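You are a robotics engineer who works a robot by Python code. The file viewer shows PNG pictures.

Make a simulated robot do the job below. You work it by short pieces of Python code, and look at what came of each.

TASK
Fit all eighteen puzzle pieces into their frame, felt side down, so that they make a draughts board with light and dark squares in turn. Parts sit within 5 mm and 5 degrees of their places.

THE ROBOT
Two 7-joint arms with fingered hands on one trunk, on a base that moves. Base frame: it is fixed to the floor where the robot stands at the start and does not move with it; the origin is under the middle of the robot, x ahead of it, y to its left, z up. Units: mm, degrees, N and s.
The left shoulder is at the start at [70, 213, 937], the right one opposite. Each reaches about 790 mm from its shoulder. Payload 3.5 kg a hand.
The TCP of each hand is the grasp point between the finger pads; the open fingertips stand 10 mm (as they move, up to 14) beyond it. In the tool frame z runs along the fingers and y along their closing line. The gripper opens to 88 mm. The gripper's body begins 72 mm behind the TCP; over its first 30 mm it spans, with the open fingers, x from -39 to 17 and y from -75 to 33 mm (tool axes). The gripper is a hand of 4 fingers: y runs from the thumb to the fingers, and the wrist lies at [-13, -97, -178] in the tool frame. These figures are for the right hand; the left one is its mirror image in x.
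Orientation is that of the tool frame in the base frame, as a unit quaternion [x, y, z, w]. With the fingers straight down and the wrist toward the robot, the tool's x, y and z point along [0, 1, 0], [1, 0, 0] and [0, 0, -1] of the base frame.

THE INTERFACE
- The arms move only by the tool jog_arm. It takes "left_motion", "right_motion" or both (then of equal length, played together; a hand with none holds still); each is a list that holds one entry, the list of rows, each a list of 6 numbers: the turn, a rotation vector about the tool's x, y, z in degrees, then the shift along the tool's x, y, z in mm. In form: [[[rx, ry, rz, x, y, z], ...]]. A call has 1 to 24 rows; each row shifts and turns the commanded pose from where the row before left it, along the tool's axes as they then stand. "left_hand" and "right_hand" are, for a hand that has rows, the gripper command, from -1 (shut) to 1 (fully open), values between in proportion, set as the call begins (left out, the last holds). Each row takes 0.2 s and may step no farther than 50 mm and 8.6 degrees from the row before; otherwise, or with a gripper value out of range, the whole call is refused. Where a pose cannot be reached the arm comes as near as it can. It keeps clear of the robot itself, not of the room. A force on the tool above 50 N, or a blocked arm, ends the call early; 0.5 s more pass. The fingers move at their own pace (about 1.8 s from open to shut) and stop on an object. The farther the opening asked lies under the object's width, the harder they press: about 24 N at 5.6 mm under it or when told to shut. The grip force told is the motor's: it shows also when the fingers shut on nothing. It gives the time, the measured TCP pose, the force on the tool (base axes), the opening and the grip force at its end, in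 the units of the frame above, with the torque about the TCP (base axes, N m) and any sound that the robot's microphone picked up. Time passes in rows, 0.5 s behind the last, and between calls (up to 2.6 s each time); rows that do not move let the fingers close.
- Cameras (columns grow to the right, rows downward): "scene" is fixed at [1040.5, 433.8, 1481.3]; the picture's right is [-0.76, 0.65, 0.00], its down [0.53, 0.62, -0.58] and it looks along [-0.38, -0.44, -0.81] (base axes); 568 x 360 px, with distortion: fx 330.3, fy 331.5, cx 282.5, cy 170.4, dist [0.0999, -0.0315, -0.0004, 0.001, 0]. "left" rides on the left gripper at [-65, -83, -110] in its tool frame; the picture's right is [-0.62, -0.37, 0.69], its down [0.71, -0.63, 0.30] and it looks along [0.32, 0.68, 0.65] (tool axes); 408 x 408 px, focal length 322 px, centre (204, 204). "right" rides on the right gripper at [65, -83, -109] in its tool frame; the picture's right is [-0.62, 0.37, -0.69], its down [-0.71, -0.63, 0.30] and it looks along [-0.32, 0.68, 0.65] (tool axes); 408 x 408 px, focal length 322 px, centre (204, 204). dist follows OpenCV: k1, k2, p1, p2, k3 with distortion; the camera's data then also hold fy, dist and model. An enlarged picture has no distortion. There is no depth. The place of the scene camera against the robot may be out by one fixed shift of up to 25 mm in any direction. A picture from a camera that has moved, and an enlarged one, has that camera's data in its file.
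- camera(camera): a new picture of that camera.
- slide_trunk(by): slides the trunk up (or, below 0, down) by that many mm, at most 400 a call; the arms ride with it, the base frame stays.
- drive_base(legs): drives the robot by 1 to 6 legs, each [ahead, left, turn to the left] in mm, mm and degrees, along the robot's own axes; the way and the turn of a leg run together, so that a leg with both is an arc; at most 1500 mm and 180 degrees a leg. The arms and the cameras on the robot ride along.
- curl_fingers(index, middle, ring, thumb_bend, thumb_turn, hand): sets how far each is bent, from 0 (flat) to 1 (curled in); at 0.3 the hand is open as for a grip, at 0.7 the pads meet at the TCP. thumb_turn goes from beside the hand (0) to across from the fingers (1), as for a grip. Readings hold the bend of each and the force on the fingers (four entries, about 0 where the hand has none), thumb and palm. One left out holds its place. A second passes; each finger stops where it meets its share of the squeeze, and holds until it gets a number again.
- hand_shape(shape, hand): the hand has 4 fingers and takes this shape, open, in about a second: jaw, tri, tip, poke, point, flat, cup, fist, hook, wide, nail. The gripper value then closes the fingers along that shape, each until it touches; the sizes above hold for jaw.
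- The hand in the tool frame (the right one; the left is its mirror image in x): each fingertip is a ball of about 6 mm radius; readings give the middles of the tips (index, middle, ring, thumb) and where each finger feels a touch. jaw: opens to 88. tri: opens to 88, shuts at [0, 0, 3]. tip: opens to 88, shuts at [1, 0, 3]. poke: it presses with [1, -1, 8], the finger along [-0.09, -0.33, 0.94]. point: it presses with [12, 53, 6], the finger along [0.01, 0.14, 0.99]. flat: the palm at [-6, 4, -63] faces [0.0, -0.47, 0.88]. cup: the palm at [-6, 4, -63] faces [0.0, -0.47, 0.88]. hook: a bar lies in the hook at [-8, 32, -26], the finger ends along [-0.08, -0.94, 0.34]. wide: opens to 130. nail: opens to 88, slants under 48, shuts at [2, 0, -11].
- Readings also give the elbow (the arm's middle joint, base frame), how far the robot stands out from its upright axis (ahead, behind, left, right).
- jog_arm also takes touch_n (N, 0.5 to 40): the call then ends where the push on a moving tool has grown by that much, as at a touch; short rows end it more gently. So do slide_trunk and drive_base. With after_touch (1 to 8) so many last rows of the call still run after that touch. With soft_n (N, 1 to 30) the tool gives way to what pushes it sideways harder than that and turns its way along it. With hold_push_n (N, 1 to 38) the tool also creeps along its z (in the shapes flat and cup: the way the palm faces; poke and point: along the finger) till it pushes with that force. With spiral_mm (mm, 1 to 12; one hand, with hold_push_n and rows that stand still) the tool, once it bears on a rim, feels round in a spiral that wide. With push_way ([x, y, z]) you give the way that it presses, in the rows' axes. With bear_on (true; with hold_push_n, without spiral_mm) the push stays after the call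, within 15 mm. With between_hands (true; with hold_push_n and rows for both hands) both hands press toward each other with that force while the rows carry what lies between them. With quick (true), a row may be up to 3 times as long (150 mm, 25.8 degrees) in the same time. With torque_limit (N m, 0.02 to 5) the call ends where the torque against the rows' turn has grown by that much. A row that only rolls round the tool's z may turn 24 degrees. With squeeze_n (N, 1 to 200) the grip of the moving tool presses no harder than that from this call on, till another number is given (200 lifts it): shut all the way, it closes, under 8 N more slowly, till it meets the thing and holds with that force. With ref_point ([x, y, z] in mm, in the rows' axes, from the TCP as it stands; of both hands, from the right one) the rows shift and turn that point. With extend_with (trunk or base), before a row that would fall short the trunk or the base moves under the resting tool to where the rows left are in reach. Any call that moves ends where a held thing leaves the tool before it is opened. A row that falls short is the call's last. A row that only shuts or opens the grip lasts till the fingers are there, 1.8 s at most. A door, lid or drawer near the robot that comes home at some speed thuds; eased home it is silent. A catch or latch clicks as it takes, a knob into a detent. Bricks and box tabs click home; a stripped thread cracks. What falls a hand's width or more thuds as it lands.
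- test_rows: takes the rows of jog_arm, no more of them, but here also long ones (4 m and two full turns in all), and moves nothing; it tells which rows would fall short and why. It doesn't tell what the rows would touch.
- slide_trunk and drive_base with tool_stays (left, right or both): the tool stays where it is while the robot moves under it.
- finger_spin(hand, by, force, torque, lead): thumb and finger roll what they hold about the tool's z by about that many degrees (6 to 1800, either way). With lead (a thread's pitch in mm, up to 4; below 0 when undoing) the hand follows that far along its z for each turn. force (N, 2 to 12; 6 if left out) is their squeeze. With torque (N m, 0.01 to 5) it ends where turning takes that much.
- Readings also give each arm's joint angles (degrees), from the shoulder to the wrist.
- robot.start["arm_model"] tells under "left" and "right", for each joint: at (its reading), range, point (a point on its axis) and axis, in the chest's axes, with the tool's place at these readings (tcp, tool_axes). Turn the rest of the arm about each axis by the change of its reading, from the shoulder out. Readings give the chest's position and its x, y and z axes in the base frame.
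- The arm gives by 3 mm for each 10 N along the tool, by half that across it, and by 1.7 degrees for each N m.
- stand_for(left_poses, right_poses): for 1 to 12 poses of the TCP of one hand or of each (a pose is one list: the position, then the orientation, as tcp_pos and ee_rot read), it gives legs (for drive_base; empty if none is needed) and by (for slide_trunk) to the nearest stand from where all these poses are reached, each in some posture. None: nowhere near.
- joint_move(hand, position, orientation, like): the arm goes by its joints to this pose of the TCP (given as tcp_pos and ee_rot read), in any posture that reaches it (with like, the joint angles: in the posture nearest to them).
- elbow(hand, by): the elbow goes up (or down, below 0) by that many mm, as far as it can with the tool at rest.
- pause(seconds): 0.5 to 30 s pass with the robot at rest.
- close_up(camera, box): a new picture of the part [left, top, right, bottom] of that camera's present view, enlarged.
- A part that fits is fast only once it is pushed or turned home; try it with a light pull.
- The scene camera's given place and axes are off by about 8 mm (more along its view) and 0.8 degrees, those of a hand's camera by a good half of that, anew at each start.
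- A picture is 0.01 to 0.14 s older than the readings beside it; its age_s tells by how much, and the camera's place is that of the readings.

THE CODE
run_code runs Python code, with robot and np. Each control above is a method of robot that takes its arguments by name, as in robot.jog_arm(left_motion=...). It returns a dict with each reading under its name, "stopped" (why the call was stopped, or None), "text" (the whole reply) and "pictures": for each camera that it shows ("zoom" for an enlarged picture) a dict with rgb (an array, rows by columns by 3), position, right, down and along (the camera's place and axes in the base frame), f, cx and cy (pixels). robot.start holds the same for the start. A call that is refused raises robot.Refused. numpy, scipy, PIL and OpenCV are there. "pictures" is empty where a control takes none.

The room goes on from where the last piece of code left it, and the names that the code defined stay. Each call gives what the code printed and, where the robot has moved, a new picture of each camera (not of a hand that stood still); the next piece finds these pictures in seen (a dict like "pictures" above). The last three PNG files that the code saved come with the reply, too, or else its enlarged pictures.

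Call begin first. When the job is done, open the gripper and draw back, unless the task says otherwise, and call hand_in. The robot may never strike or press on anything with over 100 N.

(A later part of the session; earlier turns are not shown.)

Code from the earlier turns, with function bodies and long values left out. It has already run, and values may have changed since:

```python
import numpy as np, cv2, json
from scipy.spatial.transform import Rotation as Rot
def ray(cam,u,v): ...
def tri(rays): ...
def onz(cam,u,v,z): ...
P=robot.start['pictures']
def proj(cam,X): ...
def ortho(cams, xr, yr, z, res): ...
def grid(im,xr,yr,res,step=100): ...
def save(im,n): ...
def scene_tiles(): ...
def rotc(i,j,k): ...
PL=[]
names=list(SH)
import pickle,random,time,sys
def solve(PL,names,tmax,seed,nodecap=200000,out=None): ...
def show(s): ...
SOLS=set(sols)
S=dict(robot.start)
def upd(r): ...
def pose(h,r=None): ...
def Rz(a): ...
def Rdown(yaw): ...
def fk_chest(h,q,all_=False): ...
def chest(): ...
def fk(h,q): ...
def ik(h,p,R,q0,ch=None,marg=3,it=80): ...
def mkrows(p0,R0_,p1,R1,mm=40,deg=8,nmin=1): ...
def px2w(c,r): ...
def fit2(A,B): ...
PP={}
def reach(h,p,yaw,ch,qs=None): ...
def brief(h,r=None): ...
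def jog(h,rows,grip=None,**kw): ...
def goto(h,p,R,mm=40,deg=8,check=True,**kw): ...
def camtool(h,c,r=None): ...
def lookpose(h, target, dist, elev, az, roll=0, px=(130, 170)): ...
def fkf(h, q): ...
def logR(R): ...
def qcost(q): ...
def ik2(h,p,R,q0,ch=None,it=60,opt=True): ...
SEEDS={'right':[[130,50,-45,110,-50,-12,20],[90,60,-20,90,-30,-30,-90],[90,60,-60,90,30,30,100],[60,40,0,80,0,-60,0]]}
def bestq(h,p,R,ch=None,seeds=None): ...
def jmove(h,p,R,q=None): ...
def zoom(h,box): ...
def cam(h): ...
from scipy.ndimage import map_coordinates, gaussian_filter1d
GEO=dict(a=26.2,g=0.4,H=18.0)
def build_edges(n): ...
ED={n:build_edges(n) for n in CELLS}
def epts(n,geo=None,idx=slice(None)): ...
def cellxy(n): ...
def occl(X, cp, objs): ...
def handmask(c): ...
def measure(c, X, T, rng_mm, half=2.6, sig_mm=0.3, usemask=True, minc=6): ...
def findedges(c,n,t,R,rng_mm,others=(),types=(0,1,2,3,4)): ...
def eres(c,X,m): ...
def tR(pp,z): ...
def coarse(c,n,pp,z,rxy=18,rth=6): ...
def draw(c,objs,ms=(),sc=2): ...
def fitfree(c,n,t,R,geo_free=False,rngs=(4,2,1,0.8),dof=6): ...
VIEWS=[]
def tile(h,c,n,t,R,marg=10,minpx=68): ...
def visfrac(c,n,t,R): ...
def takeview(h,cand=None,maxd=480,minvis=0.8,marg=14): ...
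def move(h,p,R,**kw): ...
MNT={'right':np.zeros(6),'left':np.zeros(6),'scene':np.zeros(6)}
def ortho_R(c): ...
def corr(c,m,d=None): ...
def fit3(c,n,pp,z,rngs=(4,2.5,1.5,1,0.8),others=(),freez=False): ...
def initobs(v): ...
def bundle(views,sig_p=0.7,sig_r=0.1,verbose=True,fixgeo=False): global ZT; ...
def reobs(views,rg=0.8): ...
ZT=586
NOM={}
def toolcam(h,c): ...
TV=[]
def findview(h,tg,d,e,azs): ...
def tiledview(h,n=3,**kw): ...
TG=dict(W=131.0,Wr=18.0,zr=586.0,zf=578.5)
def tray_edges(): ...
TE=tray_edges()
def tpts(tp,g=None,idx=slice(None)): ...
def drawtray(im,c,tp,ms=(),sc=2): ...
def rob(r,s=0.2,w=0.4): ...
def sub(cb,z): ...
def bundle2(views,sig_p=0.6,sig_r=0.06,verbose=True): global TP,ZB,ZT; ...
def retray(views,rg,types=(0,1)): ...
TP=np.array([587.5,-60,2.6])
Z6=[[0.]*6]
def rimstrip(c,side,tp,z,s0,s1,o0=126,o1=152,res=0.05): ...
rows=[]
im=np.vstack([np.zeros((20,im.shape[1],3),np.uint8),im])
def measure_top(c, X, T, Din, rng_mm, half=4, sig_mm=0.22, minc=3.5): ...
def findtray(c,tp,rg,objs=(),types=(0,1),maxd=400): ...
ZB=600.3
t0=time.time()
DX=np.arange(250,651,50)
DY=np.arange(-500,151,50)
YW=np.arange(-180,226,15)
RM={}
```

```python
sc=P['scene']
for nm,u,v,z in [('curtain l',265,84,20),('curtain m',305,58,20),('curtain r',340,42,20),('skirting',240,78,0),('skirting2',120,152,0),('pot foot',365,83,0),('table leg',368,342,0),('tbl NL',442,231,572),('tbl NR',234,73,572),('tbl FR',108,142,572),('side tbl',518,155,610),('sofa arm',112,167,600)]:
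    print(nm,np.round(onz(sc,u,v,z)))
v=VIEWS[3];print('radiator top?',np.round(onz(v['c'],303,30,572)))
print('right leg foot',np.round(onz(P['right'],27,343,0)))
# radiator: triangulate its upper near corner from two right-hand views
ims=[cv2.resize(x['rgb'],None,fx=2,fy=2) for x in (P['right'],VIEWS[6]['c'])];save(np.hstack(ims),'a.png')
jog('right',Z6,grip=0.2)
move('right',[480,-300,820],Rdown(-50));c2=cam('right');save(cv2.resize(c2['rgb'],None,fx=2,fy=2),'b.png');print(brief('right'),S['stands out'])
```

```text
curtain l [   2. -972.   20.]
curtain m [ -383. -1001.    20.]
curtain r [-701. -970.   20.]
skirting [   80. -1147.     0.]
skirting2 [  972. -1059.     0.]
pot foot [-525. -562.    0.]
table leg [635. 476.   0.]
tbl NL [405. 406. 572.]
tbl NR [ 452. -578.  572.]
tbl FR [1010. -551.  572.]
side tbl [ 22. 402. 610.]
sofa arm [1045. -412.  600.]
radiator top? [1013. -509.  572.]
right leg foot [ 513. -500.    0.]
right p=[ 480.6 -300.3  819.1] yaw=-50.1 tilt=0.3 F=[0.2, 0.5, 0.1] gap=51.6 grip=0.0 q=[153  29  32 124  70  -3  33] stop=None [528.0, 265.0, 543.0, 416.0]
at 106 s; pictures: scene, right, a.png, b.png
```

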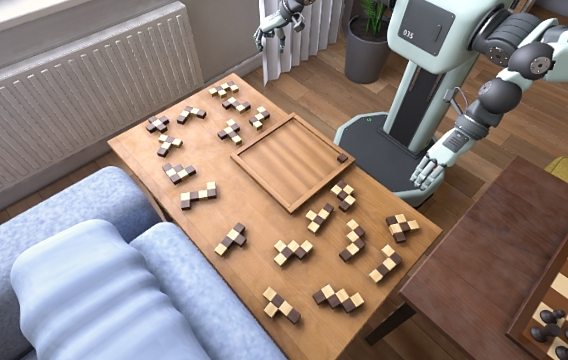

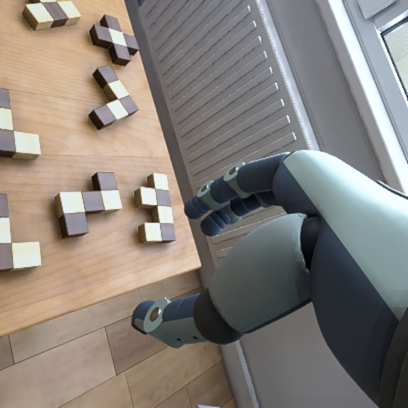

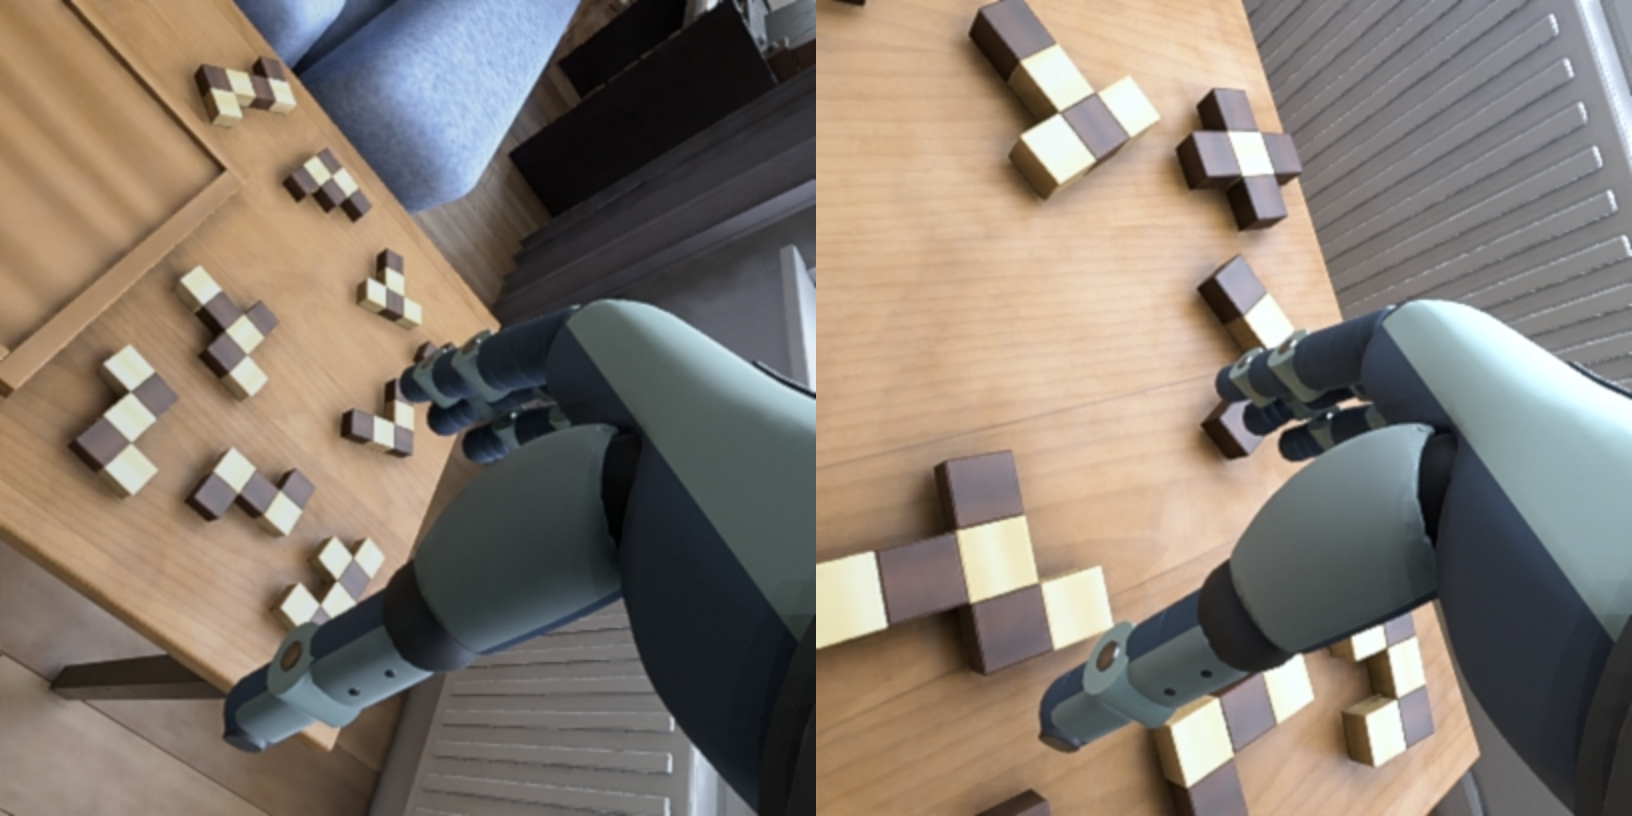

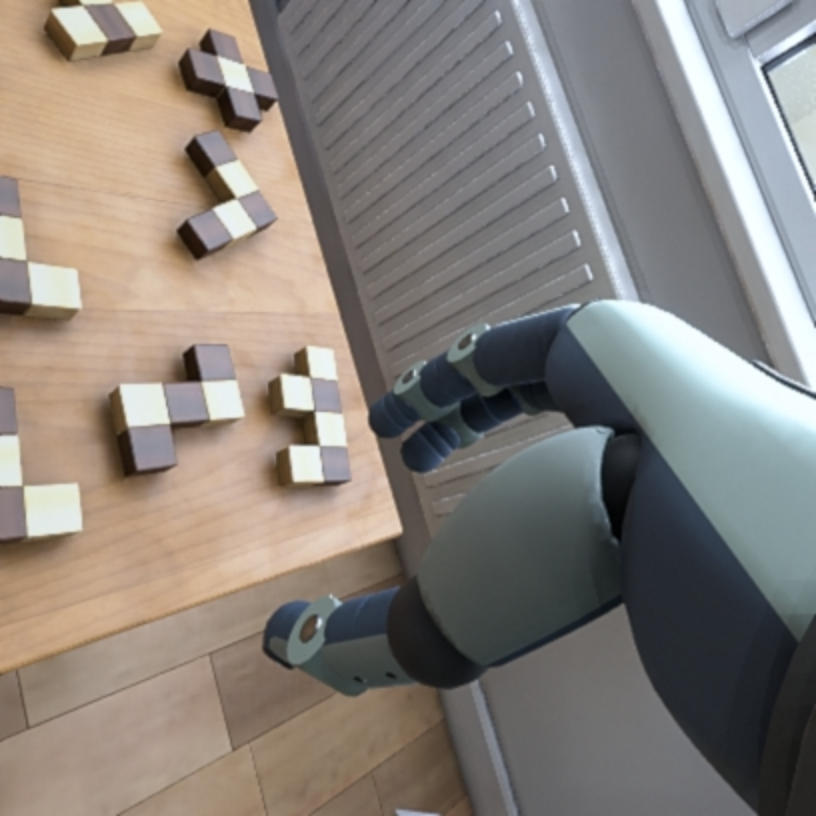

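```python
from scipy.interpolate import RegularGridInterpolator as RGI
move('right',[480,-300,820],Rdown(0))
A_=26.0
RMI=RGI((DX,DY,YW),np.minimum(np.array([[RM[880,dx,dy] for dy in DY] for dx in DX]),4),bounds_error=False,fill_value=9)
BS=np.array([(bx,by) for bx in range(-40,361,20) for by in range(-220,121,20) if (-160<=by<=60 or bx<=140)],float)
def kin(h,xy,yaw):
    s=1 if h=='right' else -1;d=np.array(xy)-BS
    c=RMI(np.c_[d[:,0],s*d[:,1],np.full(len(d),s*yaw)])+0.0006*np.abs(BS[:,1]+30)
    k=c.argmin();return c[k],BS[k]
SOL=list(SOLS)[0]
GOAL={};BC={}
for p_ in SOL:
    n,k,a,b,cs=PL[p_];BC[n]=cs;GOAL[n]=np.r_[(np.mean(cs,0)-4.5)*A_,90*k]
GOAL['#']=np.array([-117,117,0.]);BC['#']=[(0,9)]
OWN={c:n for n,cs in BC.items() for c in cs}
def t2w(g): return np.r_[TP[:2]+Rz(TP[2])[:2,:2]@g[:2],TP[2]+g[2]]
def w2t(p): return np.r_[Rz(TP[2])[:2,:2].T@(p[:2]-TP[:2]),p[2]-TP[2]]
def inside(n,xy,m=0):
    return (np.abs(xy[:,None]-(cellxy(n)*A_/GEO['a'])[None]).max(2)<A_/2+m).any(1)
def grasps(n):
    out=[];C=cellxy(n)*A_/GEO['a']
    for ang in(0,90,180,270):
        u=Rz(ang)[:2,0];t=Rz(ang)[:2,1];cu=C@u;ct=C@t
        for s in np.arange(ct.min()-6.5,ct.max()+6.6,3.25):
            rows=np.abs(ct-s)<=13.01
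            for lo in np.unique(np.round(cu[rows],2)):
                for w in(1,2,3):
                    y0=lo-13;y1=y0+w*A_
                    P_=lambda L:np.array([a*u+b*t for a,b in L])
                    if not inside(n,P_([(y0+2,s+e) for e in(-6,0,6)]+[(y1-2,s+e) for e in(-12,-6,0,6,12)]+[(y,s) for y in np.arange(y0+2,y1,13)]),0.01).all(): continue
                    ft=P_([(y0-d,s+e) for d in(2,10,19) for e in(-9,0,9)]);ff=P_([(y1+d,s+e) for d in(2,10,19) for e in(-15.5,-8,0,8,15.5)])
                    if inside(n,np.vstack([ft,ff]),-0.5).any(): continue
                    marg=inside(n,P_([(y1-2,s+e) for e in(-15,15)]),0.01).all()
                    out.append(dict(n=n,ang=ang,c=(y0+y1)/2*u+s*t,w=w,lat=s,alo=(y0+y1)/2,foot=np.vstack([ft,ff]),marg=marg))
    return out
def visible(h,g):
    # share of the piece's top that the hand's own camera sees while holding
    n=g['n'];C=cellxy(n);o=np.array([(a,b) for a in(-9,9) for b in(-9,9)]);X=(C[:,None]+o).reshape(-1,2)-g['c']
    u=Rz(g['ang'])[:2,0];t=Rz(g['ang'])[:2,1];X=np.c_[X@t,X@u,np.full(len(X),-1.)]
    if h=='left': X[:,0]*=-1
    uv,d=proj(TC25,X);k=np.clip(np.round(uv).astype(int),0,407)
    return ((uv.min(1)>3)&(uv.max(1)<404)&~HM25[k[:,1],k[:,0]]).sum()/4
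jog('right',Z6*3,grip=-0.43);c25=cam('right');TC25=toolcam('right',c25)
HM25=np.zeros((408,408),np.uint8);cv2.fillPoly(HM25,[np.array([(170,232),(190,195),(245,168),(305,146),(408,190),(408,408),(360,408),(315,310),(225,336),(160,316),(143,292),(155,272),(205,276),(215,258),(195,258)])],1);HM25=HM25>0
OPT={}
t0=time.time()
for n in names:
    L=[]
    for g in grasps(n):
        if abs(g['lat'])>24 or abs(g['alo'])>30: continue
        fw=g['foot']@Rz(PP[n][2])[:2,:2].T+PP[n][:2]
        if any(inside(k,(fw-PP[k][:2])@Rz(PP[k][2])[:2,:2],3).any() for k in names if k!=n): continue
        if (np.abs((fw-TP[:2])@Rz(TP[2])[:2,:2]).max(1)<152).any(): continue
        for sym in {'F':(0,90,180,270),'I':(0,180),'J':(0,180)}.get(n,(0,)):
            G=GOAL[n]+[0,0,sym];Gw=t2w(G)
            ij=np.floor((g['foot']@Rz(G[2])[:2,:2].T+G[:2])/A_+5).astype(int)
            blk={OWN.get(tuple(c),'rim') for c in ij}-{n}
            for h in('left','right'):
                if (PP[n][1]<-140)and h=='left' or PP[n][1]>60 and h=='right': continue
                s=1 if h=='right' else -1
                yp=s*((s*(PP[n][2]+g['ang'])+150)%360-150);yq=s*((s*(Gw[2]+g['ang'])+150)%360-150)
                c1,b1=kin(h,PP[n][:2]+Rz(PP[n][2])[:2,:2]@g['c'],yp);c2,b2=kin(h,Gw[:2]+Rz(Gw[2])[:2,:2]@g['c'],yq)
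                if max(c1,c2)>1.1: continue
                vis=visible(h,g)
                cost=0.04*abs(g['lat'])+0.02*abs(g['alo'])+0.3*(g['w']-1)**2+0.2*(not g['marg'])+1.5*(max(c1,.35)+max(c2,.35)-.7)+0.6*max(0,3.5-vis)+0.001*abs(yp-yq)
                L.append(dict(g,h=h,sym=sym,blk=blk,yp=yp,yq=yq,b1=b1,b2=b2,c1=c1,c2=c2,vis=vis,cost=cost))
    OPT[n]=sorted(L,key=lambda x:x['cost']);print(n,len(L),round(OPT[n][0]['cost'],2) if L else None,end=' | ')
print(time.time()-t0)
```

```text
A 3 1.03 | B 10 0.76 | C 9 0.44 | D 14 0.61 | E 5 0.66 | F 4 2.45 | G 9 1.2 | H 4 1.34 | I 14 0.96 | J 14 1.09 | K 8 0.58 | L 3 1.65 | M 6 1.93 | N 8 0.46 | O 1 2.71 | P 9 1.81 | Q 7 1.3 | R 10 1.01 | 1.6897718906402588
at 109 s; pictures: scene, right
```

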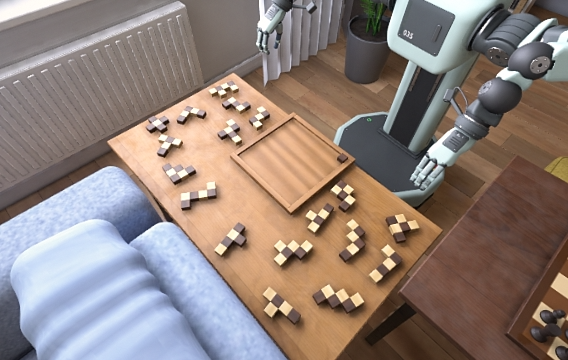

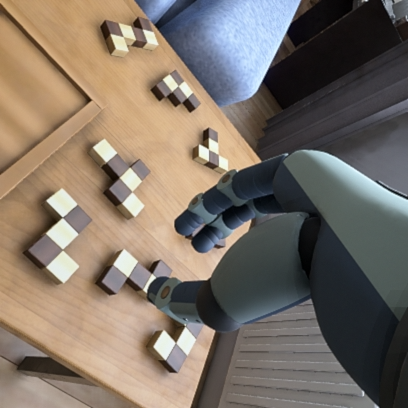

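```python
NB={}
for n in names:
    NB[n]={d:{OWN.get((i+d[0],j+d[1]),'rim') for i,j in BC[n]}-{n} for d in[(1,0),(-1,0),(0,1),(0,-1)]}
def plan_order(done=()):
    ns=[n for n in names if n not in done];N=len(ns);M=np.arange(1<<N);bit={n:1<<i for i,n in enumerate(ns)}
    def anyof(st):
        if st&({'#'}|set(done)): return np.ones(len(M),bool)
        return (M&sum(bit[k] for k in st if k in bit))>0
    CO=[];AR=[]
    for n in ns:
        c=np.array([o['cost']+np.where(anyof(o['blk']),1.6,0.7*('rim' in o['blk'])) for o in OPT[n]],np.float32)
        t={d:anyof(NB[n][d])|('rim' in NB[n][d]) for d in NB[n]}
        touch=anyof(set().union(*NB[n].values()))
        CO.append(c.min(0)+0.3*(t[1,0]&t[-1,0])+0.3*(t[0,1]&t[0,-1])+0.5*~touch);AR.append(c.argmin(0))
    V=np.full(len(M),1e9);V[0]=0;LAST=np.zeros(len(M),int);pc=np.array([bin(m).count('1') for m in M])
    for k in range(1,N+1):
        ms=M[pc==k]
        for i in range(N):
            m=ms[(ms>>i)&1==1];v=V[m^(1<<i)]+CO[i][m^(1<<i)];b=v<V[m];V[m[b]]=v[b];LAST[m[b]]=i
    m=len(M)-1;order=[]
    while m: i=LAST[m];m^=1<<i;order.append(OPT[ns[i]][AR[i][m]])
    order=order[::-1];pl=set(done)|{'#'}
    for o in order:
        n=o['n'];t={d:bool(NB[n][d]&(pl|{'rim'})) for d in NB[n]}
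        print(n,o['h'],'w',o['w'],'lat %.0f alo %.0f'%(o['lat'],o['alo']),'m',int(o['marg']),'yaw %.0f>%.0f'%(o['yp'],o['yq']),o['b1'],o['b2'],'k %.2f %.2f'%(o['c1'],o['c2']),'vis',o['vis'],'blk',o['blk']&(pl|{'rim'}),'tight',int(t[1,0]&t[-1,0]),int(t[0,1]&t[0,-1]))
        pl.add(n)
    print(V[-1]);return order
ORDER=plan_order()
def drawplan(order):
    im=np.full((760,760,3),255,np.uint8);f=lambda xy:(int(380-xy[1]*2.5),int(380-xy[0]*2.5))
    for k,o in enumerate(order):
        n=o['n'];col=tuple(int(x) for x in np.random.default_rng(ord(n)).integers(110,240,3))
        for i,j in BC[n]: cv2.rectangle(im,f(((i-5)*26,(j-5)*26)),f(((i-4)*26,(j-4)*26)),col,-1)
    for k,o in enumerate(order):
        n=o['n'];G=GOAL[n]+[0,0,o['sym']];R=Rz(G[2])[:2,:2];c=G[:2]+R@o['c'];u=Rz(G[2]+o['ang'])[:2,0];t=Rz(G[2]+o['ang'])[:2,1];e=o['w']*13+6
        for q in(c-e*u,c+e*u+7*t,c+e*u-7*t): cv2.circle(im,f(q),15,(0,0,0),1)
        cv2.line(im,f(c-e*u),f(c+e*u),(0,0,0),1);x,y=f(c);cv2.putText(im,f'{n}{k+1}',(x-18,y+6),0,0.6,(200,0,0),2)
    return im
save(drawplan(ORDER),'a.png')
```

```text
R left w 2 lat 12 alo -9 m 1 yaw 63>3 [ -40. -160.] [ -40. -220.] k 0.25 0.32 vis 4.5 blk {'rim'} tight 0 0
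E right w 1 lat -14 alo 0 m 1 yaw 121>3 [360. -80.] [-40. 120.] k 0.32 0.30 vis 3.5 blk set() tight 0 0
H right w 3 lat -4 alo 17 m 0 yaw 88>93 [180. -40.] [100.  40.] k 0.11 0.19 vis 3.25 blk set() tight 0 0
L left w 2 lat 16 alo 13 m 1 yaw -100>3 [320. -20.] [ -40. -220.] k 0.14 0.57 vis 4.25 blk set() tight 0 1
B left w 1 lat 12 alo 5 m 1 yaw -75>-87 [ 360. -100.] [ 100. -220.] k 0.18 0.27 vis 3.25 blk {'rim'} tight 0 1
F right w 3 lat 0 alo 0 m 0 yaw 6>3 [260. -20.] [  0. 100.] k 0.09 0.20 vis 1.75 blk set() tight 0 0
P left w 1 lat 12 alo 5 m 1 yaw 102>-87 [ 240. -160.] [ 280. -160.] k 0.93 0.32 vis 3.25 blk {'rim'} tight 1 1
A left w 1 lat 19 alo -5 m 1 yaw 10>3 [300. -40.] [ -40. -220.] k 0.12 0.46 vis 3.5 blk {'E', 'rim'} tight 1 1
O left w 3 lat 17 alo 22 m 0 yaw -2>3 [ 60. -40.] [  40. -220.] k 0.11 0.47 vis 3.5 blk set() tight 1 0
D right w 2 lat 5 alo 4 m 1 yaw 89>93 [360. -20.] [240. -20.] k 0.13 0.16 vis 3.75 blk set() tight 0 0
M left w 2 lat 16 alo 9 m 1 yaw 95>-87 [ 340. -160.] [ 240. -160.] k 0.77 0.26 vis 4.5 blk {'D', 'P'} tight 1 1
I right w 1 lat 3 alo 0 m 1 yaw 87>3 [ 60. -40.] [120. 120.] k 0.12 0.35 vis 2.25 blk set() tight 0 0
K right w 1 lat -5 alo 9 m 1 yaw -97>93 [120.   0.] [180.  40.] k 0.32 0.20 vis 3.75 blk set() tight 1 1
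J right w 1 lat 3 alo 0 m 1 yaw 1>3 [-20. -20.] [ 40. 120.] k 0.11 0.49 vis 2.25 blk set() tight 0 1
Q left w 2 lat -3 alo -9 m 1 yaw 6>-87 [ -40. -120.] [ 80. -40.] k 0.19 0.15 vis 2.5 blk {'R', 'H', 'rim'} tight 1 1
N left w 1 lat 1 alo -5 m 1 yaw -92>-87 [140. -20.] [200. -40.] k 0.12 0.14 vis 3.0 blk {'rim'} tight 1 1
G right w 1 lat 7 alo 16 m 1 yaw -61>93 [200.  20.] [240.  60.] k 0.19 0.25 vis 2.75 blk {'N', 'I'} tight 1 1
C right w 1 lat -6 alo 0 m 1 yaw 60>93 [360. -20.] [140. -20.] k 0.12 0.16 vis 3.25 blk {'K', 'H', 'O'} tight 1 1
40.03871124982834
at 109 s; pictures: a.png
```

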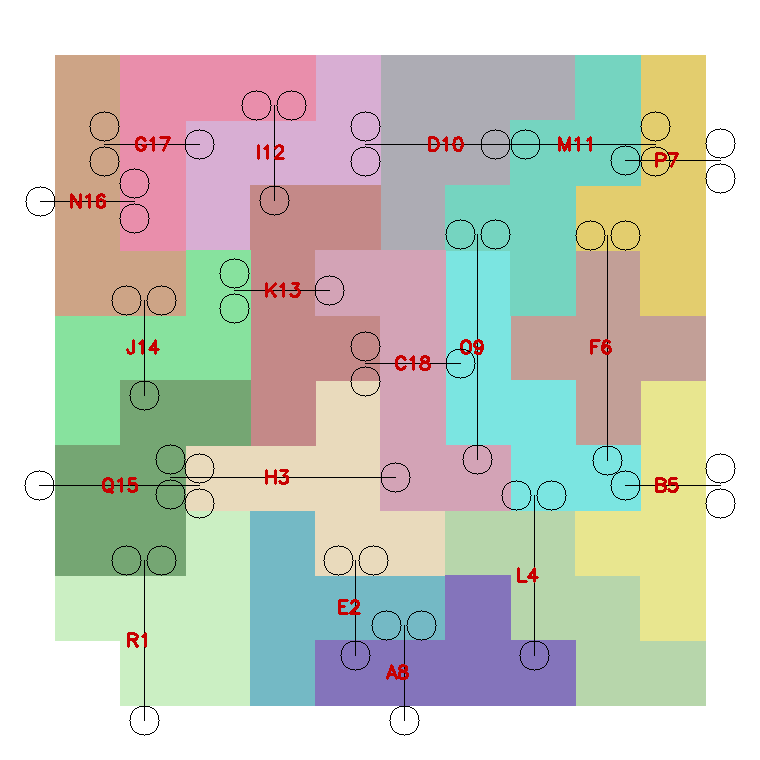

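```python
GEO['a']=26.0
def snap(h,n=3,box=None,skip=0.8):
    c=cam(h);Rg=ortho_R(c);Rt=Rg@NOM[h][1].T;hm=handmask(c)
    v=dict(h=h,c=c,cc=corr(c,MNT[h]),tool=(np.array(c['position'])-Rt@NOM[h][0],Rt),tiles=[],d=np.zeros(6))
    if n:
        s=int(408/n+(14 if n>1 else 0));st=np.linspace(0,408-s,n).round().astype(int)
        for y in st:
            for x in st:
                if hm[y:y+s,x:x+s].mean()<skip: z=zoom(h,[x,y,x+s,y+s]);handmask(z);v['tiles'].append(z)
    return v
def vcam(v):
    c=v['cc'];d=v['d'];Rc=Rot.from_rotvec(np.radians(d[3:])).as_matrix()@np.array([c['right'],c['down'],c['along']]).T
    return dict(position=c['position']+d[:3],right=Rc[:,0],down=Rc[:,1],along=Rc[:,2],f=322.,cx=204.,cy=204.,R=Rc)
def vtool(v):
    Q=Rot.from_rotvec(np.radians(v['d'][3:])).as_matrix();p,R=v['tool'];c=v['cc']['position'];return Q@(p-c)+c+v['d'][:3],Q@R
def multi(v,cb,X,fn):
    # measure every point in the tile in which it lies best
    best=np.full(len(X),4.);bi=np.full(len(X),-1);cs=[]
    for k,z in enumerate(v['tiles']):
        c=dict(z);c.update({q:cb[q] for q in('position','right','down','along')});cs.append(c);uv,d=proj(c,X);m=np.minimum(uv.min(1),407-uv.max(1));s=(m>best)&(d>20);best[s]=m[s];bi[s]=k
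    I=[];N=[]
    for k,c in enumerate(cs):
        i=np.where(bi==k)[0]
        if len(i)==0: continue
        uv,nv,g,ok=fn(c,i);xn=(uv-[c['cx'],c['cy']])/c['f'];I.append(i[ok]);N.append(np.c_[nv,-(nv*xn).sum(1)][ok])
    return (np.concatenate(I),np.concatenate(N)) if I else (np.zeros(0,int),np.zeros((0,3)))
def m_piece(v,cb,n,t,R,rg,others,types,maxd=430):
    e=ED[n];Xl=epts(n);X=Xl@R.T+t;T=e['T']@R.T;cp=cb['position'];uv,d=proj(cb,X)
    idx=np.where(np.isin(e['ty'],types)&(d>20)&(uv.min(1)>0)&(uv.max(1)<408)&(np.linalg.norm(X-cp,axis=1)<maxd))[0]
    if len(idx)==0: return np.zeros((0,3)),np.zeros((0,3))
    oth=[o for o in others if np.linalg.norm(o[1][:2]-t[:2])<150];Xo=(X+np.c_[e['N']*0.35*(e['ty']>0)[:,None],0.3*(e['ty']<2)]@R.T)[idx];bad=np.zeros(len(idx),bool)
    for s in(-3.5,3.5): bad|=occl(Xo+s*T[idx],cp,[(n,t,R)]+oth)
    up=[o for o in oth if o[1][2]>t[2]+3]
    if up:
        for w in([2,0,0],[-2,0,0],[0,2,0],[0,-2,0]): bad|=occl(Xo+w,cp,up)
    Xn=(X+np.c_[e['N']*3.0,np.zeros(len(X))]@R.T)[idx]
    for k,tk,Rk in oth:
        l=(Xn-tk)@Rk;bad|=(e['ty'][idx]>0)&inside(k,l[:,:2])&(l[:,2]<2)&(l[:,2]>-18)
    lt=np.abs((Xn[:,:2]-TP[:2])@Rz(TP[2])[:2,:2]).max(1);bad|=(e['ty'][idx]>1)&(lt>125)&(lt<150)&(X[idx,2]<TG['zr']+4)
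    idx=idx[~bad]
    if len(idx)==0: return np.zeros((0,3)),np.zeros((0,3))
    i,N=multi(v,cb,X[idx],lambda c,i:measure(c,X[idx][i],T[idx][i],rg));return Xl[idx[i]],N
def m_tray(v,cb,rg,others,maxd=400):
    X=tpts(TP);T=TE['T']@Rz(TP[2]).T;cp=cb['position'];Dw=np.c_[TE['D']@Rz(TP[2])[:2,:2].T,np.zeros(len(X))];uv,d=proj(cb,X)
    idx=np.where((TE['ty']<2)&(np.linalg.norm(X-cp,axis=1)<maxd)&(d>20)&(uv.min(1)>0)&(uv.max(1)<408))[0]
    if len(idx)==0: return np.zeros((0,3)),np.zeros((0,3))
    b=np.zeros(len(idx),bool)
    for s in(-4,4):
        for w in(-2.5,2.5): b|=occl(X[idx]+s*T[idx]+Dw[idx]*w,cp,others)
    idx=idx[~b]
    if len(idx)==0: return np.zeros((0,3)),np.zeros((0,3))
    Din=Dw*np.where(TE['ty']==0,1,-1)[:,None]
    i,N=multi(v,cb,X[idx],lambda c,i:measure_top(c,X[idx][i],T[idx][i],Din[idx][i],max(rg,1.4)));return X[idx[i]],N
def OBJ(t,R,sig,types=(0,1,3,4)): return dict(t=np.array(t,float),R=R.copy(),t0=np.array(t,float),R0=R.copy(),sig=np.array(sig,float),types=types)
def solve(views,objs,rngs=(3,2,1.2,0.8),dsig=(0.8,0.05),tray=True,occ=lambda v:[]):
    ns=list(objs);nv=len(views);NP=6*(nv+len(ns));K=np.pi/180
    for rg in rngs:
        M=[]
        for iv,v in enumerate(views):
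            cb=vcam(v);al=[(n,o['t'],o['R']) for n,o in objs.items()]+list(occ(v))
            for io,n in enumerate(ns):
                o=objs[n];X,N=m_piece(v,cb,n,o['t'],o['R'],rg,[a for a in al if a[0]!=n],o['types'])
                if len(X): M.append((iv,io,X,N))
            if tray:
                X,N=m_tray(v,cb,rg,al)
                if len(X): M.append((iv,-1,X,N))
        for it in range(5):
            A=np.zeros((NP,NP));b=np.zeros(NP);cbs=[vcam(v) for v in views];st={}
            for iv,io,X,N in M:
                cb=cbs[iv];m=N@cb['R'].T
                if io>=0: o=objs[ns[io]];Xr=X@o['R'].T;Xw=Xr+o['t']
                else: Xw=X
                q=Xw-cb['position'];r=(m*q).sum(1);sc=max(0.22,rg/(2+it));w=1/(1+(r/sc)**2)/(0.3 if io>=0 else 0.6)**2
                J=np.c_[-m,np.cross(m,q)*K];ix=list(range(6*iv,6*iv+6))
                if io>=0: J=np.c_[J,m,np.cross(Xr,m)*K];ix+=list(range(6*(nv+io),6*(nv+io)+6))
                A[np.ix_(ix,ix)]+=J.T@(J*w[:,None]);b[ix]-=J.T@(w*r);st.setdefault(ns[io] if io>=0 else 'tray',[]).extend(r)
            pw=np.concatenate([np.repeat(dsig,3)]*nv+[objs[n]['sig'] for n in ns])**-2.
            cur=np.concatenate([v['d'] for v in views]+[np.r_[objs[n]['t']-objs[n]['t0'],np.degrees(logR(objs[n]['R']@objs[n]['R0'].T))] for n in ns])
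            A+=np.diag(pw);b-=pw*cur;dx=np.linalg.solve(A,b)
            for iv,v in enumerate(views): v['d']=v['d']+dx[6*iv:6*iv+6]
            for io,n in enumerate(ns):
                x=dx[6*(nv+io):6*(nv+io)+6];objs[n]['t']=objs[n]['t']+x[:3];objs[n]['R']=Rot.from_rotvec(x[3:]*K).as_matrix()@objs[n]['R']
    sd=np.sqrt(np.diag(np.linalg.inv(A)))
    for iv,v in enumerate(views): v['sd']=sd[6*iv:6*iv+6];v['M']=[(ns[io] if io>=0 else None,X,N) for i,io,X,N in M if i==iv]
    for io,n in enumerate(ns):
        o=objs[n];o['sd']=sd[6*(nv+io):6*(nv+io)+6];r=np.abs(st.get(n,[9.]));o['n']=len(st.get(n,[]));o['med']=float(np.median(r));o['inl']=int((r<0.35).sum())
    r=np.abs(st.get('tray',[9.]));return dict(tray=(len(st.get('tray',[])),round(float(np.median(r)),2)))
def yawof(R): return np.degrees(np.arctan2(R[1,0],R[0,0]))
def wrap(a): return (a+180)%360-180
def tiltof(R): return np.degrees(np.arccos(np.clip(abs(R[2,2]),0,1)))
def mosaic(v,sc=2):
    im=cv2.resize(v['c']['rgb'],None,fx=sc,fy=sc,interpolation=cv2.INTER_CUBIC)
    for z in v['tiles']:
        k=322*sc/z['f'];M=np.array([[k,0,(204+.5)*sc-.5-k*z['cx']],[0,k,(204+.5)*sc-.5-k*z['cy']]])
        w=cv2.warpAffine(z['rgb'],M,(408*sc,408*sc),flags=cv2.INTER_AREA);m=cv2.erode(cv2.warpAffine(np.ones((408,408),np.uint8),M,(408*sc,408*sc),flags=cv2.INTER_NEAREST),np.ones((5,5),np.uint8))>0;im[m]=w[m]
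    return im
def outline(im,cb,n,t,R,col,sc=2,z=0):
    e=ED[n];k=e['ty']<(2 if z==0 else 9);k&=(e['ty']==1)|(z==0);X=(epts(n)[k]+[0,0,z])@R.T+t;T=e['T'][k]@R.T;a,d=proj(cb,X-2*T);b,_=proj(cb,X+2*T)
    for u,w,dd in zip(a,b,d):
        if dd>20: cv2.line(im,tuple(np.int32(((u+.5)*sc-.5)*16)),tuple(np.int32(((w+.5)*sc-.5)*16)),col,1,cv2.LINE_AA,4)
def vdraw(v,objs,extra=(),sc=2):
    im=mosaic(v,sc);cb=vcam(v)
    for n,o in objs.items(): outline(im,cb,n,o['t'],o['R'],(0,255,0),sc)
    for n,t,R,col,z in extra: outline(im,cb,n,t,R,col,sc,z)
    for n,X,N in v.get('M',[]):
        if n is None:
            for u in proj(cb,X)[0]: cv2.circle(im,tuple(np.int32(((u+.5)*sc-.5)*16)),20,(0,255,255),-1,cv2.LINE_AA,4)
    return im
def base_to(b):
    x,y,hd=S['robot x, y, heading'];d=Rz(-hd)[:2,:2]@(np.array(b,float)-[x,y])
    if np.linalg.norm(d)>15 or abs(hd)>2:
        r=upd(robot.drive_base(legs=[[float(d[0]),float(d[1]),float(-hd) if abs(hd)>0.7 else 0.]]))
        if r['stopped']: raise RuntimeError('base: '+str(r['stopped']))
def rel(h,dx,dy,z):
    c=chest()[0];return np.array([c[0]+dx,c[1]+(dy if h=='right' else -dy),z])
def park(h): move(h,rel(h,440,-400,790),Rdown(0))
upd(robot.hand_shape(shape='tri',hand='left'))
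upd(robot.slide_trunk(by=880-chest()[0][2]));park('right');park('left');print(brief('left'),brief('right'),S['chest position'],S['stands out'])
o=ORDER[0];print({k:o[k] for k in('n','c','ang','yp','b1')},PP['R'])
```

```text
left p=[467.8 399.3 789.9] yaw=0.0 tilt=0.1 F=[-0.7, -0.1, 0.1] gap=86.4 grip=0.1 q=[160  80  46 114  78   0 -58] stop=None right p=[ 469.5 -397.8  787.8] yaw=-0.0 tilt=0.4 F=[0.0, -1.0, 0.9] gap=26.4 grip=0.0 q=[159  81  47 114  78   0 -58] stop=None [27.4, -0.3, 881.9] [507.0, 265.0, 568.0, 569.0]
{'n': 'R', 'c': array([-11.91666667,  -8.67      ]), 'ang': 90, 'yp': np.float64(62.72282790646986), 'b1': array([ -40., -160.])} [504.57378463 326.59343434 -27.27717209]
at 114 s; pictures: scene, right, left
```

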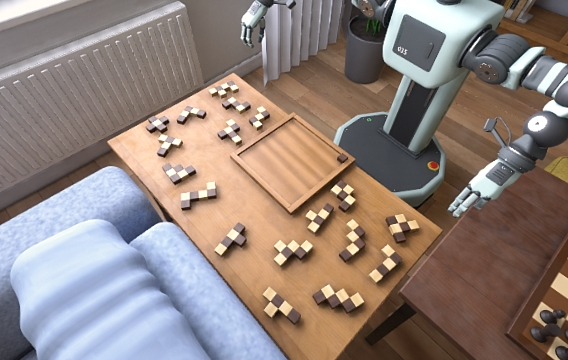

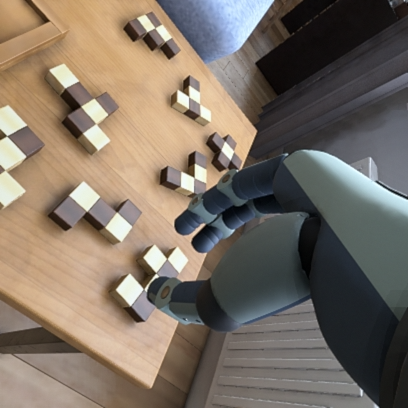

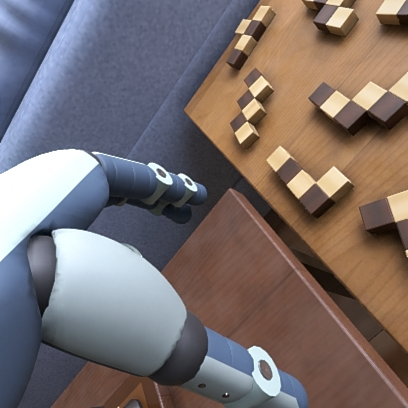

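```python
def park(h): move(h,rel(h,440,-340,790),Rdown(0))
def gval(gap): return float(np.clip(gap/43.6-1,-1,1))
def curyaw(h):
    R=pose(h)[1];y=np.degrees(np.arctan2(R[1,1],R[0,1]));s=1 if h=='right' else -1
    if abs(y)>130:
        return y if (S[h+'_joint angles'][6]<0)==(s*y>0) else y-360*np.sign(y)
    return y
def pathrows(h,wps,mm=40,deg=8):
    # wps: list of (position, unwrapped yaw); the tool stays (or becomes) upright
    p0,R0_=pose(h);y0=curyaw(h);rows=[]
    for p,y in wps:
        k=int(max(1,np.ceil(abs(y-y0)/90)));p=np.array(p,float);ps=p0.copy()
        for i in range(1,k+1):
            p1=ps+(p-ps)*i/k;R1=Rdown(y0+(y-y0)*i/k);rows+=mkrows(p0,R0_,p1,R1,mm,deg);p0,R0_=p1,R1
        y0=y
    return rows
def travel(h,wps,alts=(),mm=40,deg=8,**kw):
    err=''
    for w in [wps]+list(alts):
        rows=pathrows(h,w,mm,deg);tr=rows;k=1
        while len(tr)>24: k+=0.5;tr=pathrows(h,w,mm*k,deg*k)
        t=robot.test_rows(**{h+'_motion':[tr]})
        if 'every row is in reach' in t['text']: break
        err+=t['text'].split('\n')[0]+'\n'
    else: raise RuntimeError(err)
    for i in range(0,len(rows),24):
        r=jog(h,rows[i:i+24],**(kw if i==0 else {}))
        if r['stopped']: raise RuntimeError('stopped '+str(r['stopped']))
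    e=np.linalg.norm(pose(h)[0]-w[-1][0])
    if e>6 or abs(wrap(curyaw(h)-w[-1][1]))>2: raise RuntimeError('off target '+r['text'])
def travel_to(h,p,yaw,zc=690,**kw):
    p0=pose(h)[0];y0=curyaw(h);s=1 if h=='right' else -1
    up=[] if p0[2]>zc-10 else [(np.r_[p0[:2],zc],y0)];top=[(np.r_[p[:2],max(zc,p[2])],yaw)]+([(p,yaw)] if p[2]<zc else [])
    alts=[]
    for dx,dy in((450,-400),(470,-280),(520,-300),(430,-470)):
        m=rel(h,dx,dy,zc);alts+=[up+[(m,y0),(m,yaw)]+top,up+[(m,(y0+yaw)/2)]+top,up+[(m,yaw)]+top,up+[(m,y0)]+top]
    travel(h,up+top,alts,**kw)
def gpose(o,pp,z): return np.r_[pp[:2]+Rz(pp[2])[:2,:2]@o['c'],z],Rdown(pp[2]+o['ang'])
def look_piece(h,n,coarse_=False):
    v=snap(h,0);t,R=tR(PP[n],ZT)
    if coarse_:
        sc,pp=coarse(v['cc'],n,PP[n],ZT,rxy=10,rth=6);t,R=tR(pp,ZT)
    v['tiles']=[tile(h,v['cc'],n,t,R,6)];handmask(v['tiles'][0])
    ob={n:OBJ(t,R,[5,5,0.7,.03,.03,3],(0,1,3,4))};solve([v],ob,dsig=(1e-3,1e-4),tray=False)
    return v,ob[n]
def delta(h,v,p,R,mm=40,deg=8,nmin=1,**kw):
    p0,R0_=vtool(v);return jog(h,mkrows(p0,R0_,np.array(p,float),R,mm,deg,nmin),**kw)
def hover_pick(o):
    h,n=o['h'],o['n'];base_to(o['b1'])
    p,R=gpose(o,PP[n],ZT+32);travel_to(h,p,o['yp']+wrap(PP[n][2]+o['ang']-o['yp']),grip=gval(min(86,o['w']*26+15)))
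    v,ob=look_piece(h,n,True);pp=np.r_[ob['t'][:2],yawof(ob['R'])]
    print(n,'seen',np.round(pp,1),round(ob['t'][2],1),'was',np.round(PP[n],1),'n',ob['n'],ob['inl'],round(ob['med'],2));PP[n]=pp
    return v,ob
o=ORDER[0];v,ob=hover_pick(o);print(brief('left'));save(vdraw(v,{o['n']:ob}),'a.png')
```

```text
R seen [509.1 323.9 -27.5] 588.5 was [504.6 326.6 -27.3] n 68 64 0.06
left p=[490.8 322.3 621.2] yaw=62.8 tilt=0.4 F=[0.5, 0.4, -0.3] gap=69.2 grip=0.0 q=[116  50  39  83  64  17   3] stop=None
at 119 s; pictures: scene, right, left, a.png
```

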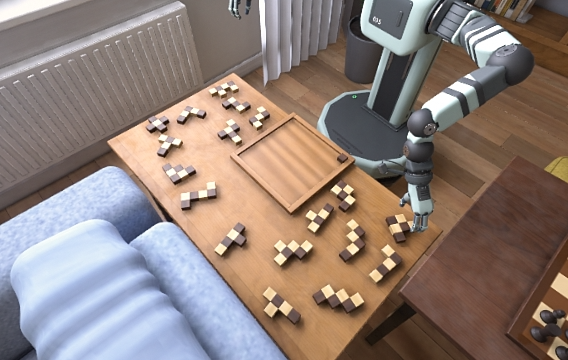

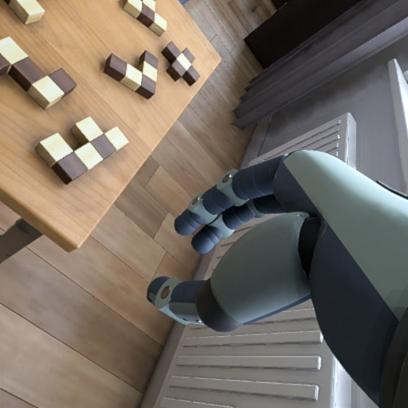

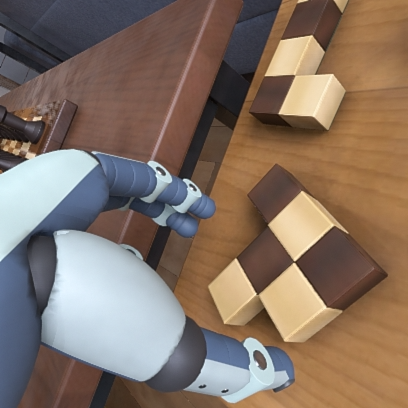

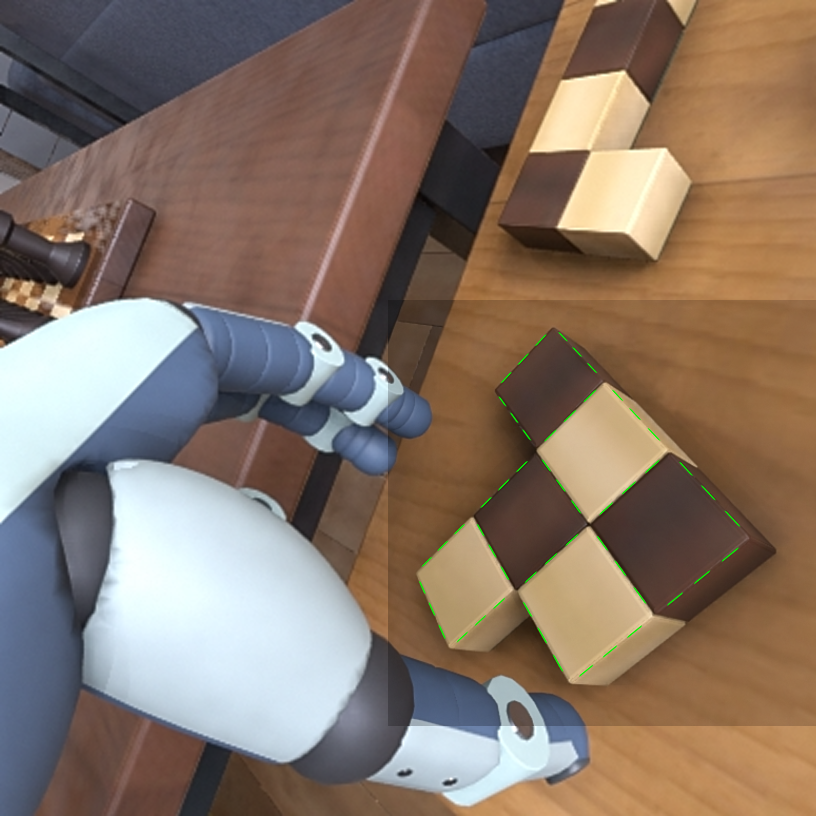

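```python
def intool(v,ob,o=None):
    p,R=vtool(v);t=ob['t']+(ob['R']@np.r_[o['c'],0] if o else 0);Rr=R.T@ob['R']
    if o: Rr=Rr@Rdown(o['ang'])
    return np.round(R.T@(t-p),2),np.round(np.degrees(logR(Rr)),2)
h,n=o['h'],o['n']
p,R=gpose(o,PP[n],ob['t'][2]+14);delta(h,v,p,R,mm=15)
v,ob=look_piece(h,n);print(intool(v,ob,o),ob['n'],ob['med'])
pp=np.r_[ob['t'][:2],yawof(ob['R'])];p,R=gpose(o,pp,ob['t'][2]-2);delta(h,v,p,R,mm=8)
v,ob=look_piece(h,n);print(intool(v,ob,o),ob['n'],ob['med'],brief(h))
r=jog(h,[[0,0,0,0,0,1.0]]*9,touch_n=2.0);print(r['text'])
v,ob=look_piece(h,n);print(intool(v,ob,o),ob['n'],ob['med'],brief(h));save(vdraw(v,{n:ob}),'a.png')
```

```text
(array([-0.45, -1.06, 14.14]), array([-0.38,  0.08, -0.19])) 62 0.08322780673510977
(array([-0.18,  0.23, -2.06]), array([ 0.12,  0.13, -0.23])) 51 0.07574117397585667 left p=[492.1 322.6 585.5] yaw=62.5 tilt=0.1 F=[-0.1, 0.4, -0.4] gap=69.2 grip=0.0 q=[112  49  38  81  59  18   4] stop=None
clock: 123.4
left_tcp_pos: [492.9, 321.4, 580.2]
left_ee_rot: [0.238, 0.971, 0.0, 0.001]
left_ft_force: [-0.1, -0.6, 1.0]
left_moment: [0.02, -0.01, -0.02]
left_finger_gap: 69.4
left_grasp_force: 0.1
left_shape: tri
left_bend: [0.4, 0.39, 0.95, 0.38, 0.98]
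left_finger forces: [0.0, 0.0, 0.0, 0.1, 0.1, 0.1]
left_fingertips: [[-7.0, 39.2, 3.7], [6.8, 40.3, 3.0], [21.1, -6.1, -46.8], [0.3, -40.3, 3.0]]
left_joint angles: [110.7, 48.8, 38.0, 81.2, 58.5, 18.6, 4.4]
left_elbow: [231.6, 262.2, 933.0]
right_tcp_pos: [402.9, -560.7, 788.5]
right_ee_rot: [0.708, 0.706, 0.002, 0.001]
right_ft_force: [0.0, -0.1, -0.4]
right_moment: [0.0, -0.01, 0.04]
right_finger_gap: 26.4
right_grasp_force: 0.1
right_shape: tri
right_bend: [0.59, 0.58, 0.95, 0.58, 1.0]
right_finger forces: [0.0, 0.1, 0.0, 0.0, 0.0, 0.0]
right_fingertips: [[6.4, 17.7, 3.5], [-8.4, 19.1, 3.1], [-21.5, -5.9, -45.7], [0.2, -19.3, 2.6]]
right_joint angles: [159.4, 80.9, 47.0, 114.5, 77.6, 0.2, -58.2]
right_elbow: [70.9, -663.4, 939.2]
left joints allow a turn about the tool's z of: [130.0, -40.0]
trunk travel left (down, up): [-447.0, 393.0]
robot x, y, heading: [-42.6, -165.2, -0.0]
stands out: [569.0, 265.0, 546.0, 569.0]
chest position: [-38.7, -161.5, 884.2]
chest axes: [[1.0, -0.0011, -0.0027], [0.0011, 1.0, 0.0002], [0.0027, -0.0002, 1.0]]
stopped in row 9 (left hand): the force on the tool changed by as much as was asked; the commanded pose now lies on the row's line, as far along as the tool got
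(array([-0.82,  0.9 , -8.3 ]), array([ 0.13,  0.09, -0.3 ])) 50 0.09150035614716884 left p=[492.9 321.4 580.2] yaw=62.5 tilt=0.1 F=[-0.1, -0.6, 1.0] gap=69.4 grip=0.1 q=[111  49  38  81  58  19   4] stop=stopped in row 9 (left hand): the force on the tool changed by as much as was asked; the commanded pose now lies on the row's line, as far along as the tool got
at 123 s; pictures: scene, left, a.png
```

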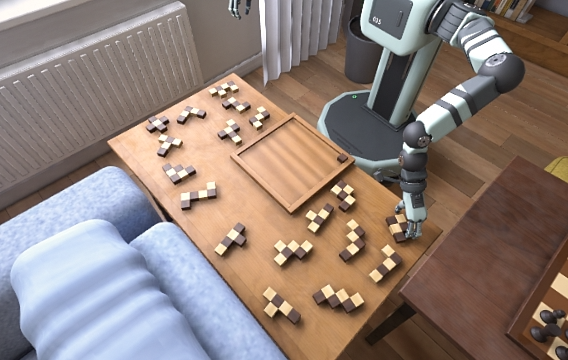

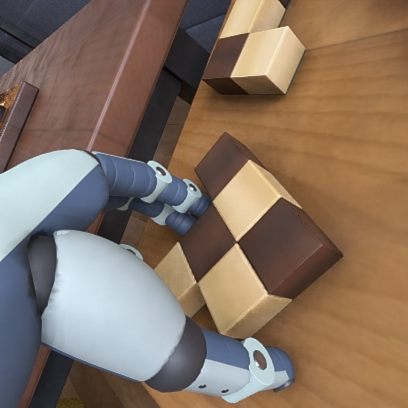

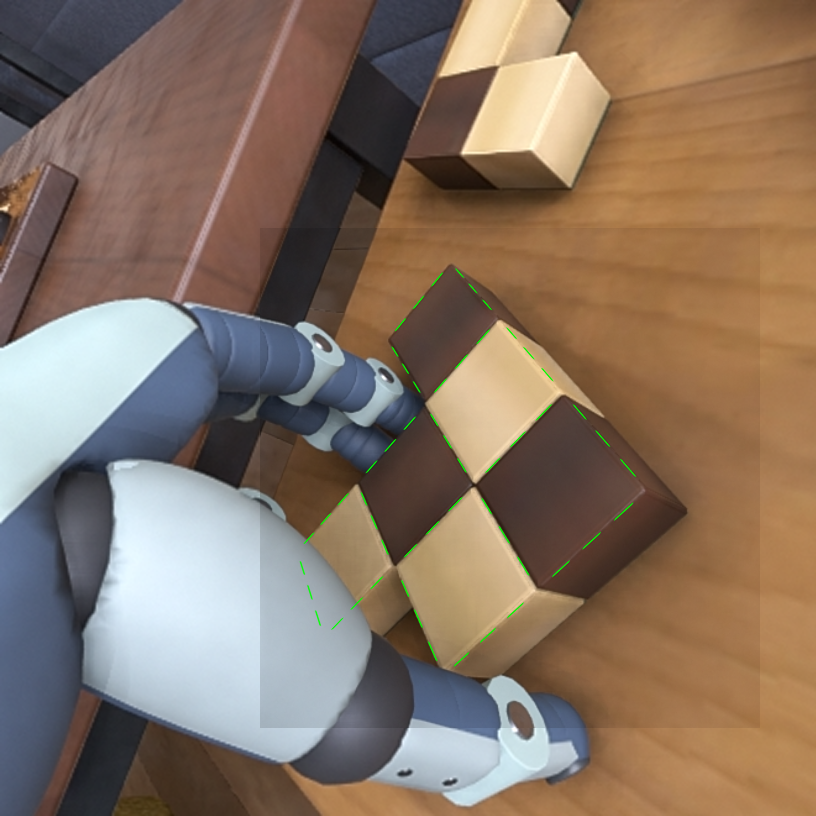

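```python
pp=np.r_[ob['t'][:2],yawof(ob['R'])];p,R=gpose(o,pp,ob['t'][2]-1.5);delta(h,v,p,R,mm=4)
v,ob=look_piece(h,n);print(intool(v,ob,o))
r=jog(h,Z6*2,grip=-1,squeeze_n=10);print(brief(h),S[h+'_finger forces'],S[h+'_fingertips'])
def look_held(h,n,H,sig=(1.5,1.5,1.5,2,2,2),rngs=(3,2,1.2,0.8),v=None):
    # H: piece pose in the tool frame
    v=v or snap(h,0);p,R=v['tool'];t=p+R@H[0];Rp=R@H[1]
    w=dict(v,d=np.zeros(6));w['tiles']=[tile(h,v['cc'],n,t,Rp,5)];handmask(w['tiles'][0])
    ob={n:OBJ(t,Rp,sig,(0,1,2,3,4))};solve([w],ob,rngs=rngs,dsig=(1e-3,1e-4),tray=False);ob=ob[n]
    return w,ob,(R.T@(ob['t']-p),R.T@ob['R'])
p,R=vtool(v);HP=(R.T@(ob['t']-p),R.T@ob['R'])
w,ob,HP=look_held(h,n,HP);print(intool(w,ob,o),np.round(ob['sd'],2),ob['n'],ob['med'])
jog(h,[[0,0,0,0,0,-6]]*5);print(brief(h),S[h+'_finger forces'])
w,ob,HP=look_held(h,n,HP);print(intool(w,ob,o),np.round(ob['sd'],2),ob['n'],ob['med']);save(vdraw(w,{n:ob}),'a.png')
```

```text
(array([ 1.11, -0.13, -2.37]), array([0.02, 0.08, 0.31]))
left p=[495.5 321.2 585.8] yaw=62.8 tilt=0.2 F=[-0.5, 0.3, 0.4] gap=47.5 grip=10.1 q=[111  48  38  81  59  18   5] stop=None [4.0, 4.4, 0.0, 0.0, 8.4, 0.0] [[-8.0, 26.8, 2.3], [6.8, 25.5, 2.9], [20.7, -6.4, -50.5], [0.2, -33.1, 3.4]]
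(array([ 0.69, -2.33, -2.04]), array([-0.47, -0.01, -0.61])) [0.06 0.2  0.27 0.29 0.27 0.14] 60 0.06460495581670855
left p=[492.6 320.8 616.5] yaw=62.8 tilt=0.2 F=[0.0, 0.5, -1.2] gap=47.0 grip=9.9 q=[116  49  38  83  63  17   4] stop=None [4.6, 5.3, 0.0, 0.1, 9.9, 0.1]
(array([ 0.59, -2.81, -1.92]), array([-0.4 ,  0.53, -0.96])) [0.07 0.2  0.27 0.3  0.29 0.15] 59 0.07323608865250081
at 127 s; pictures: scene, left, a.png
```

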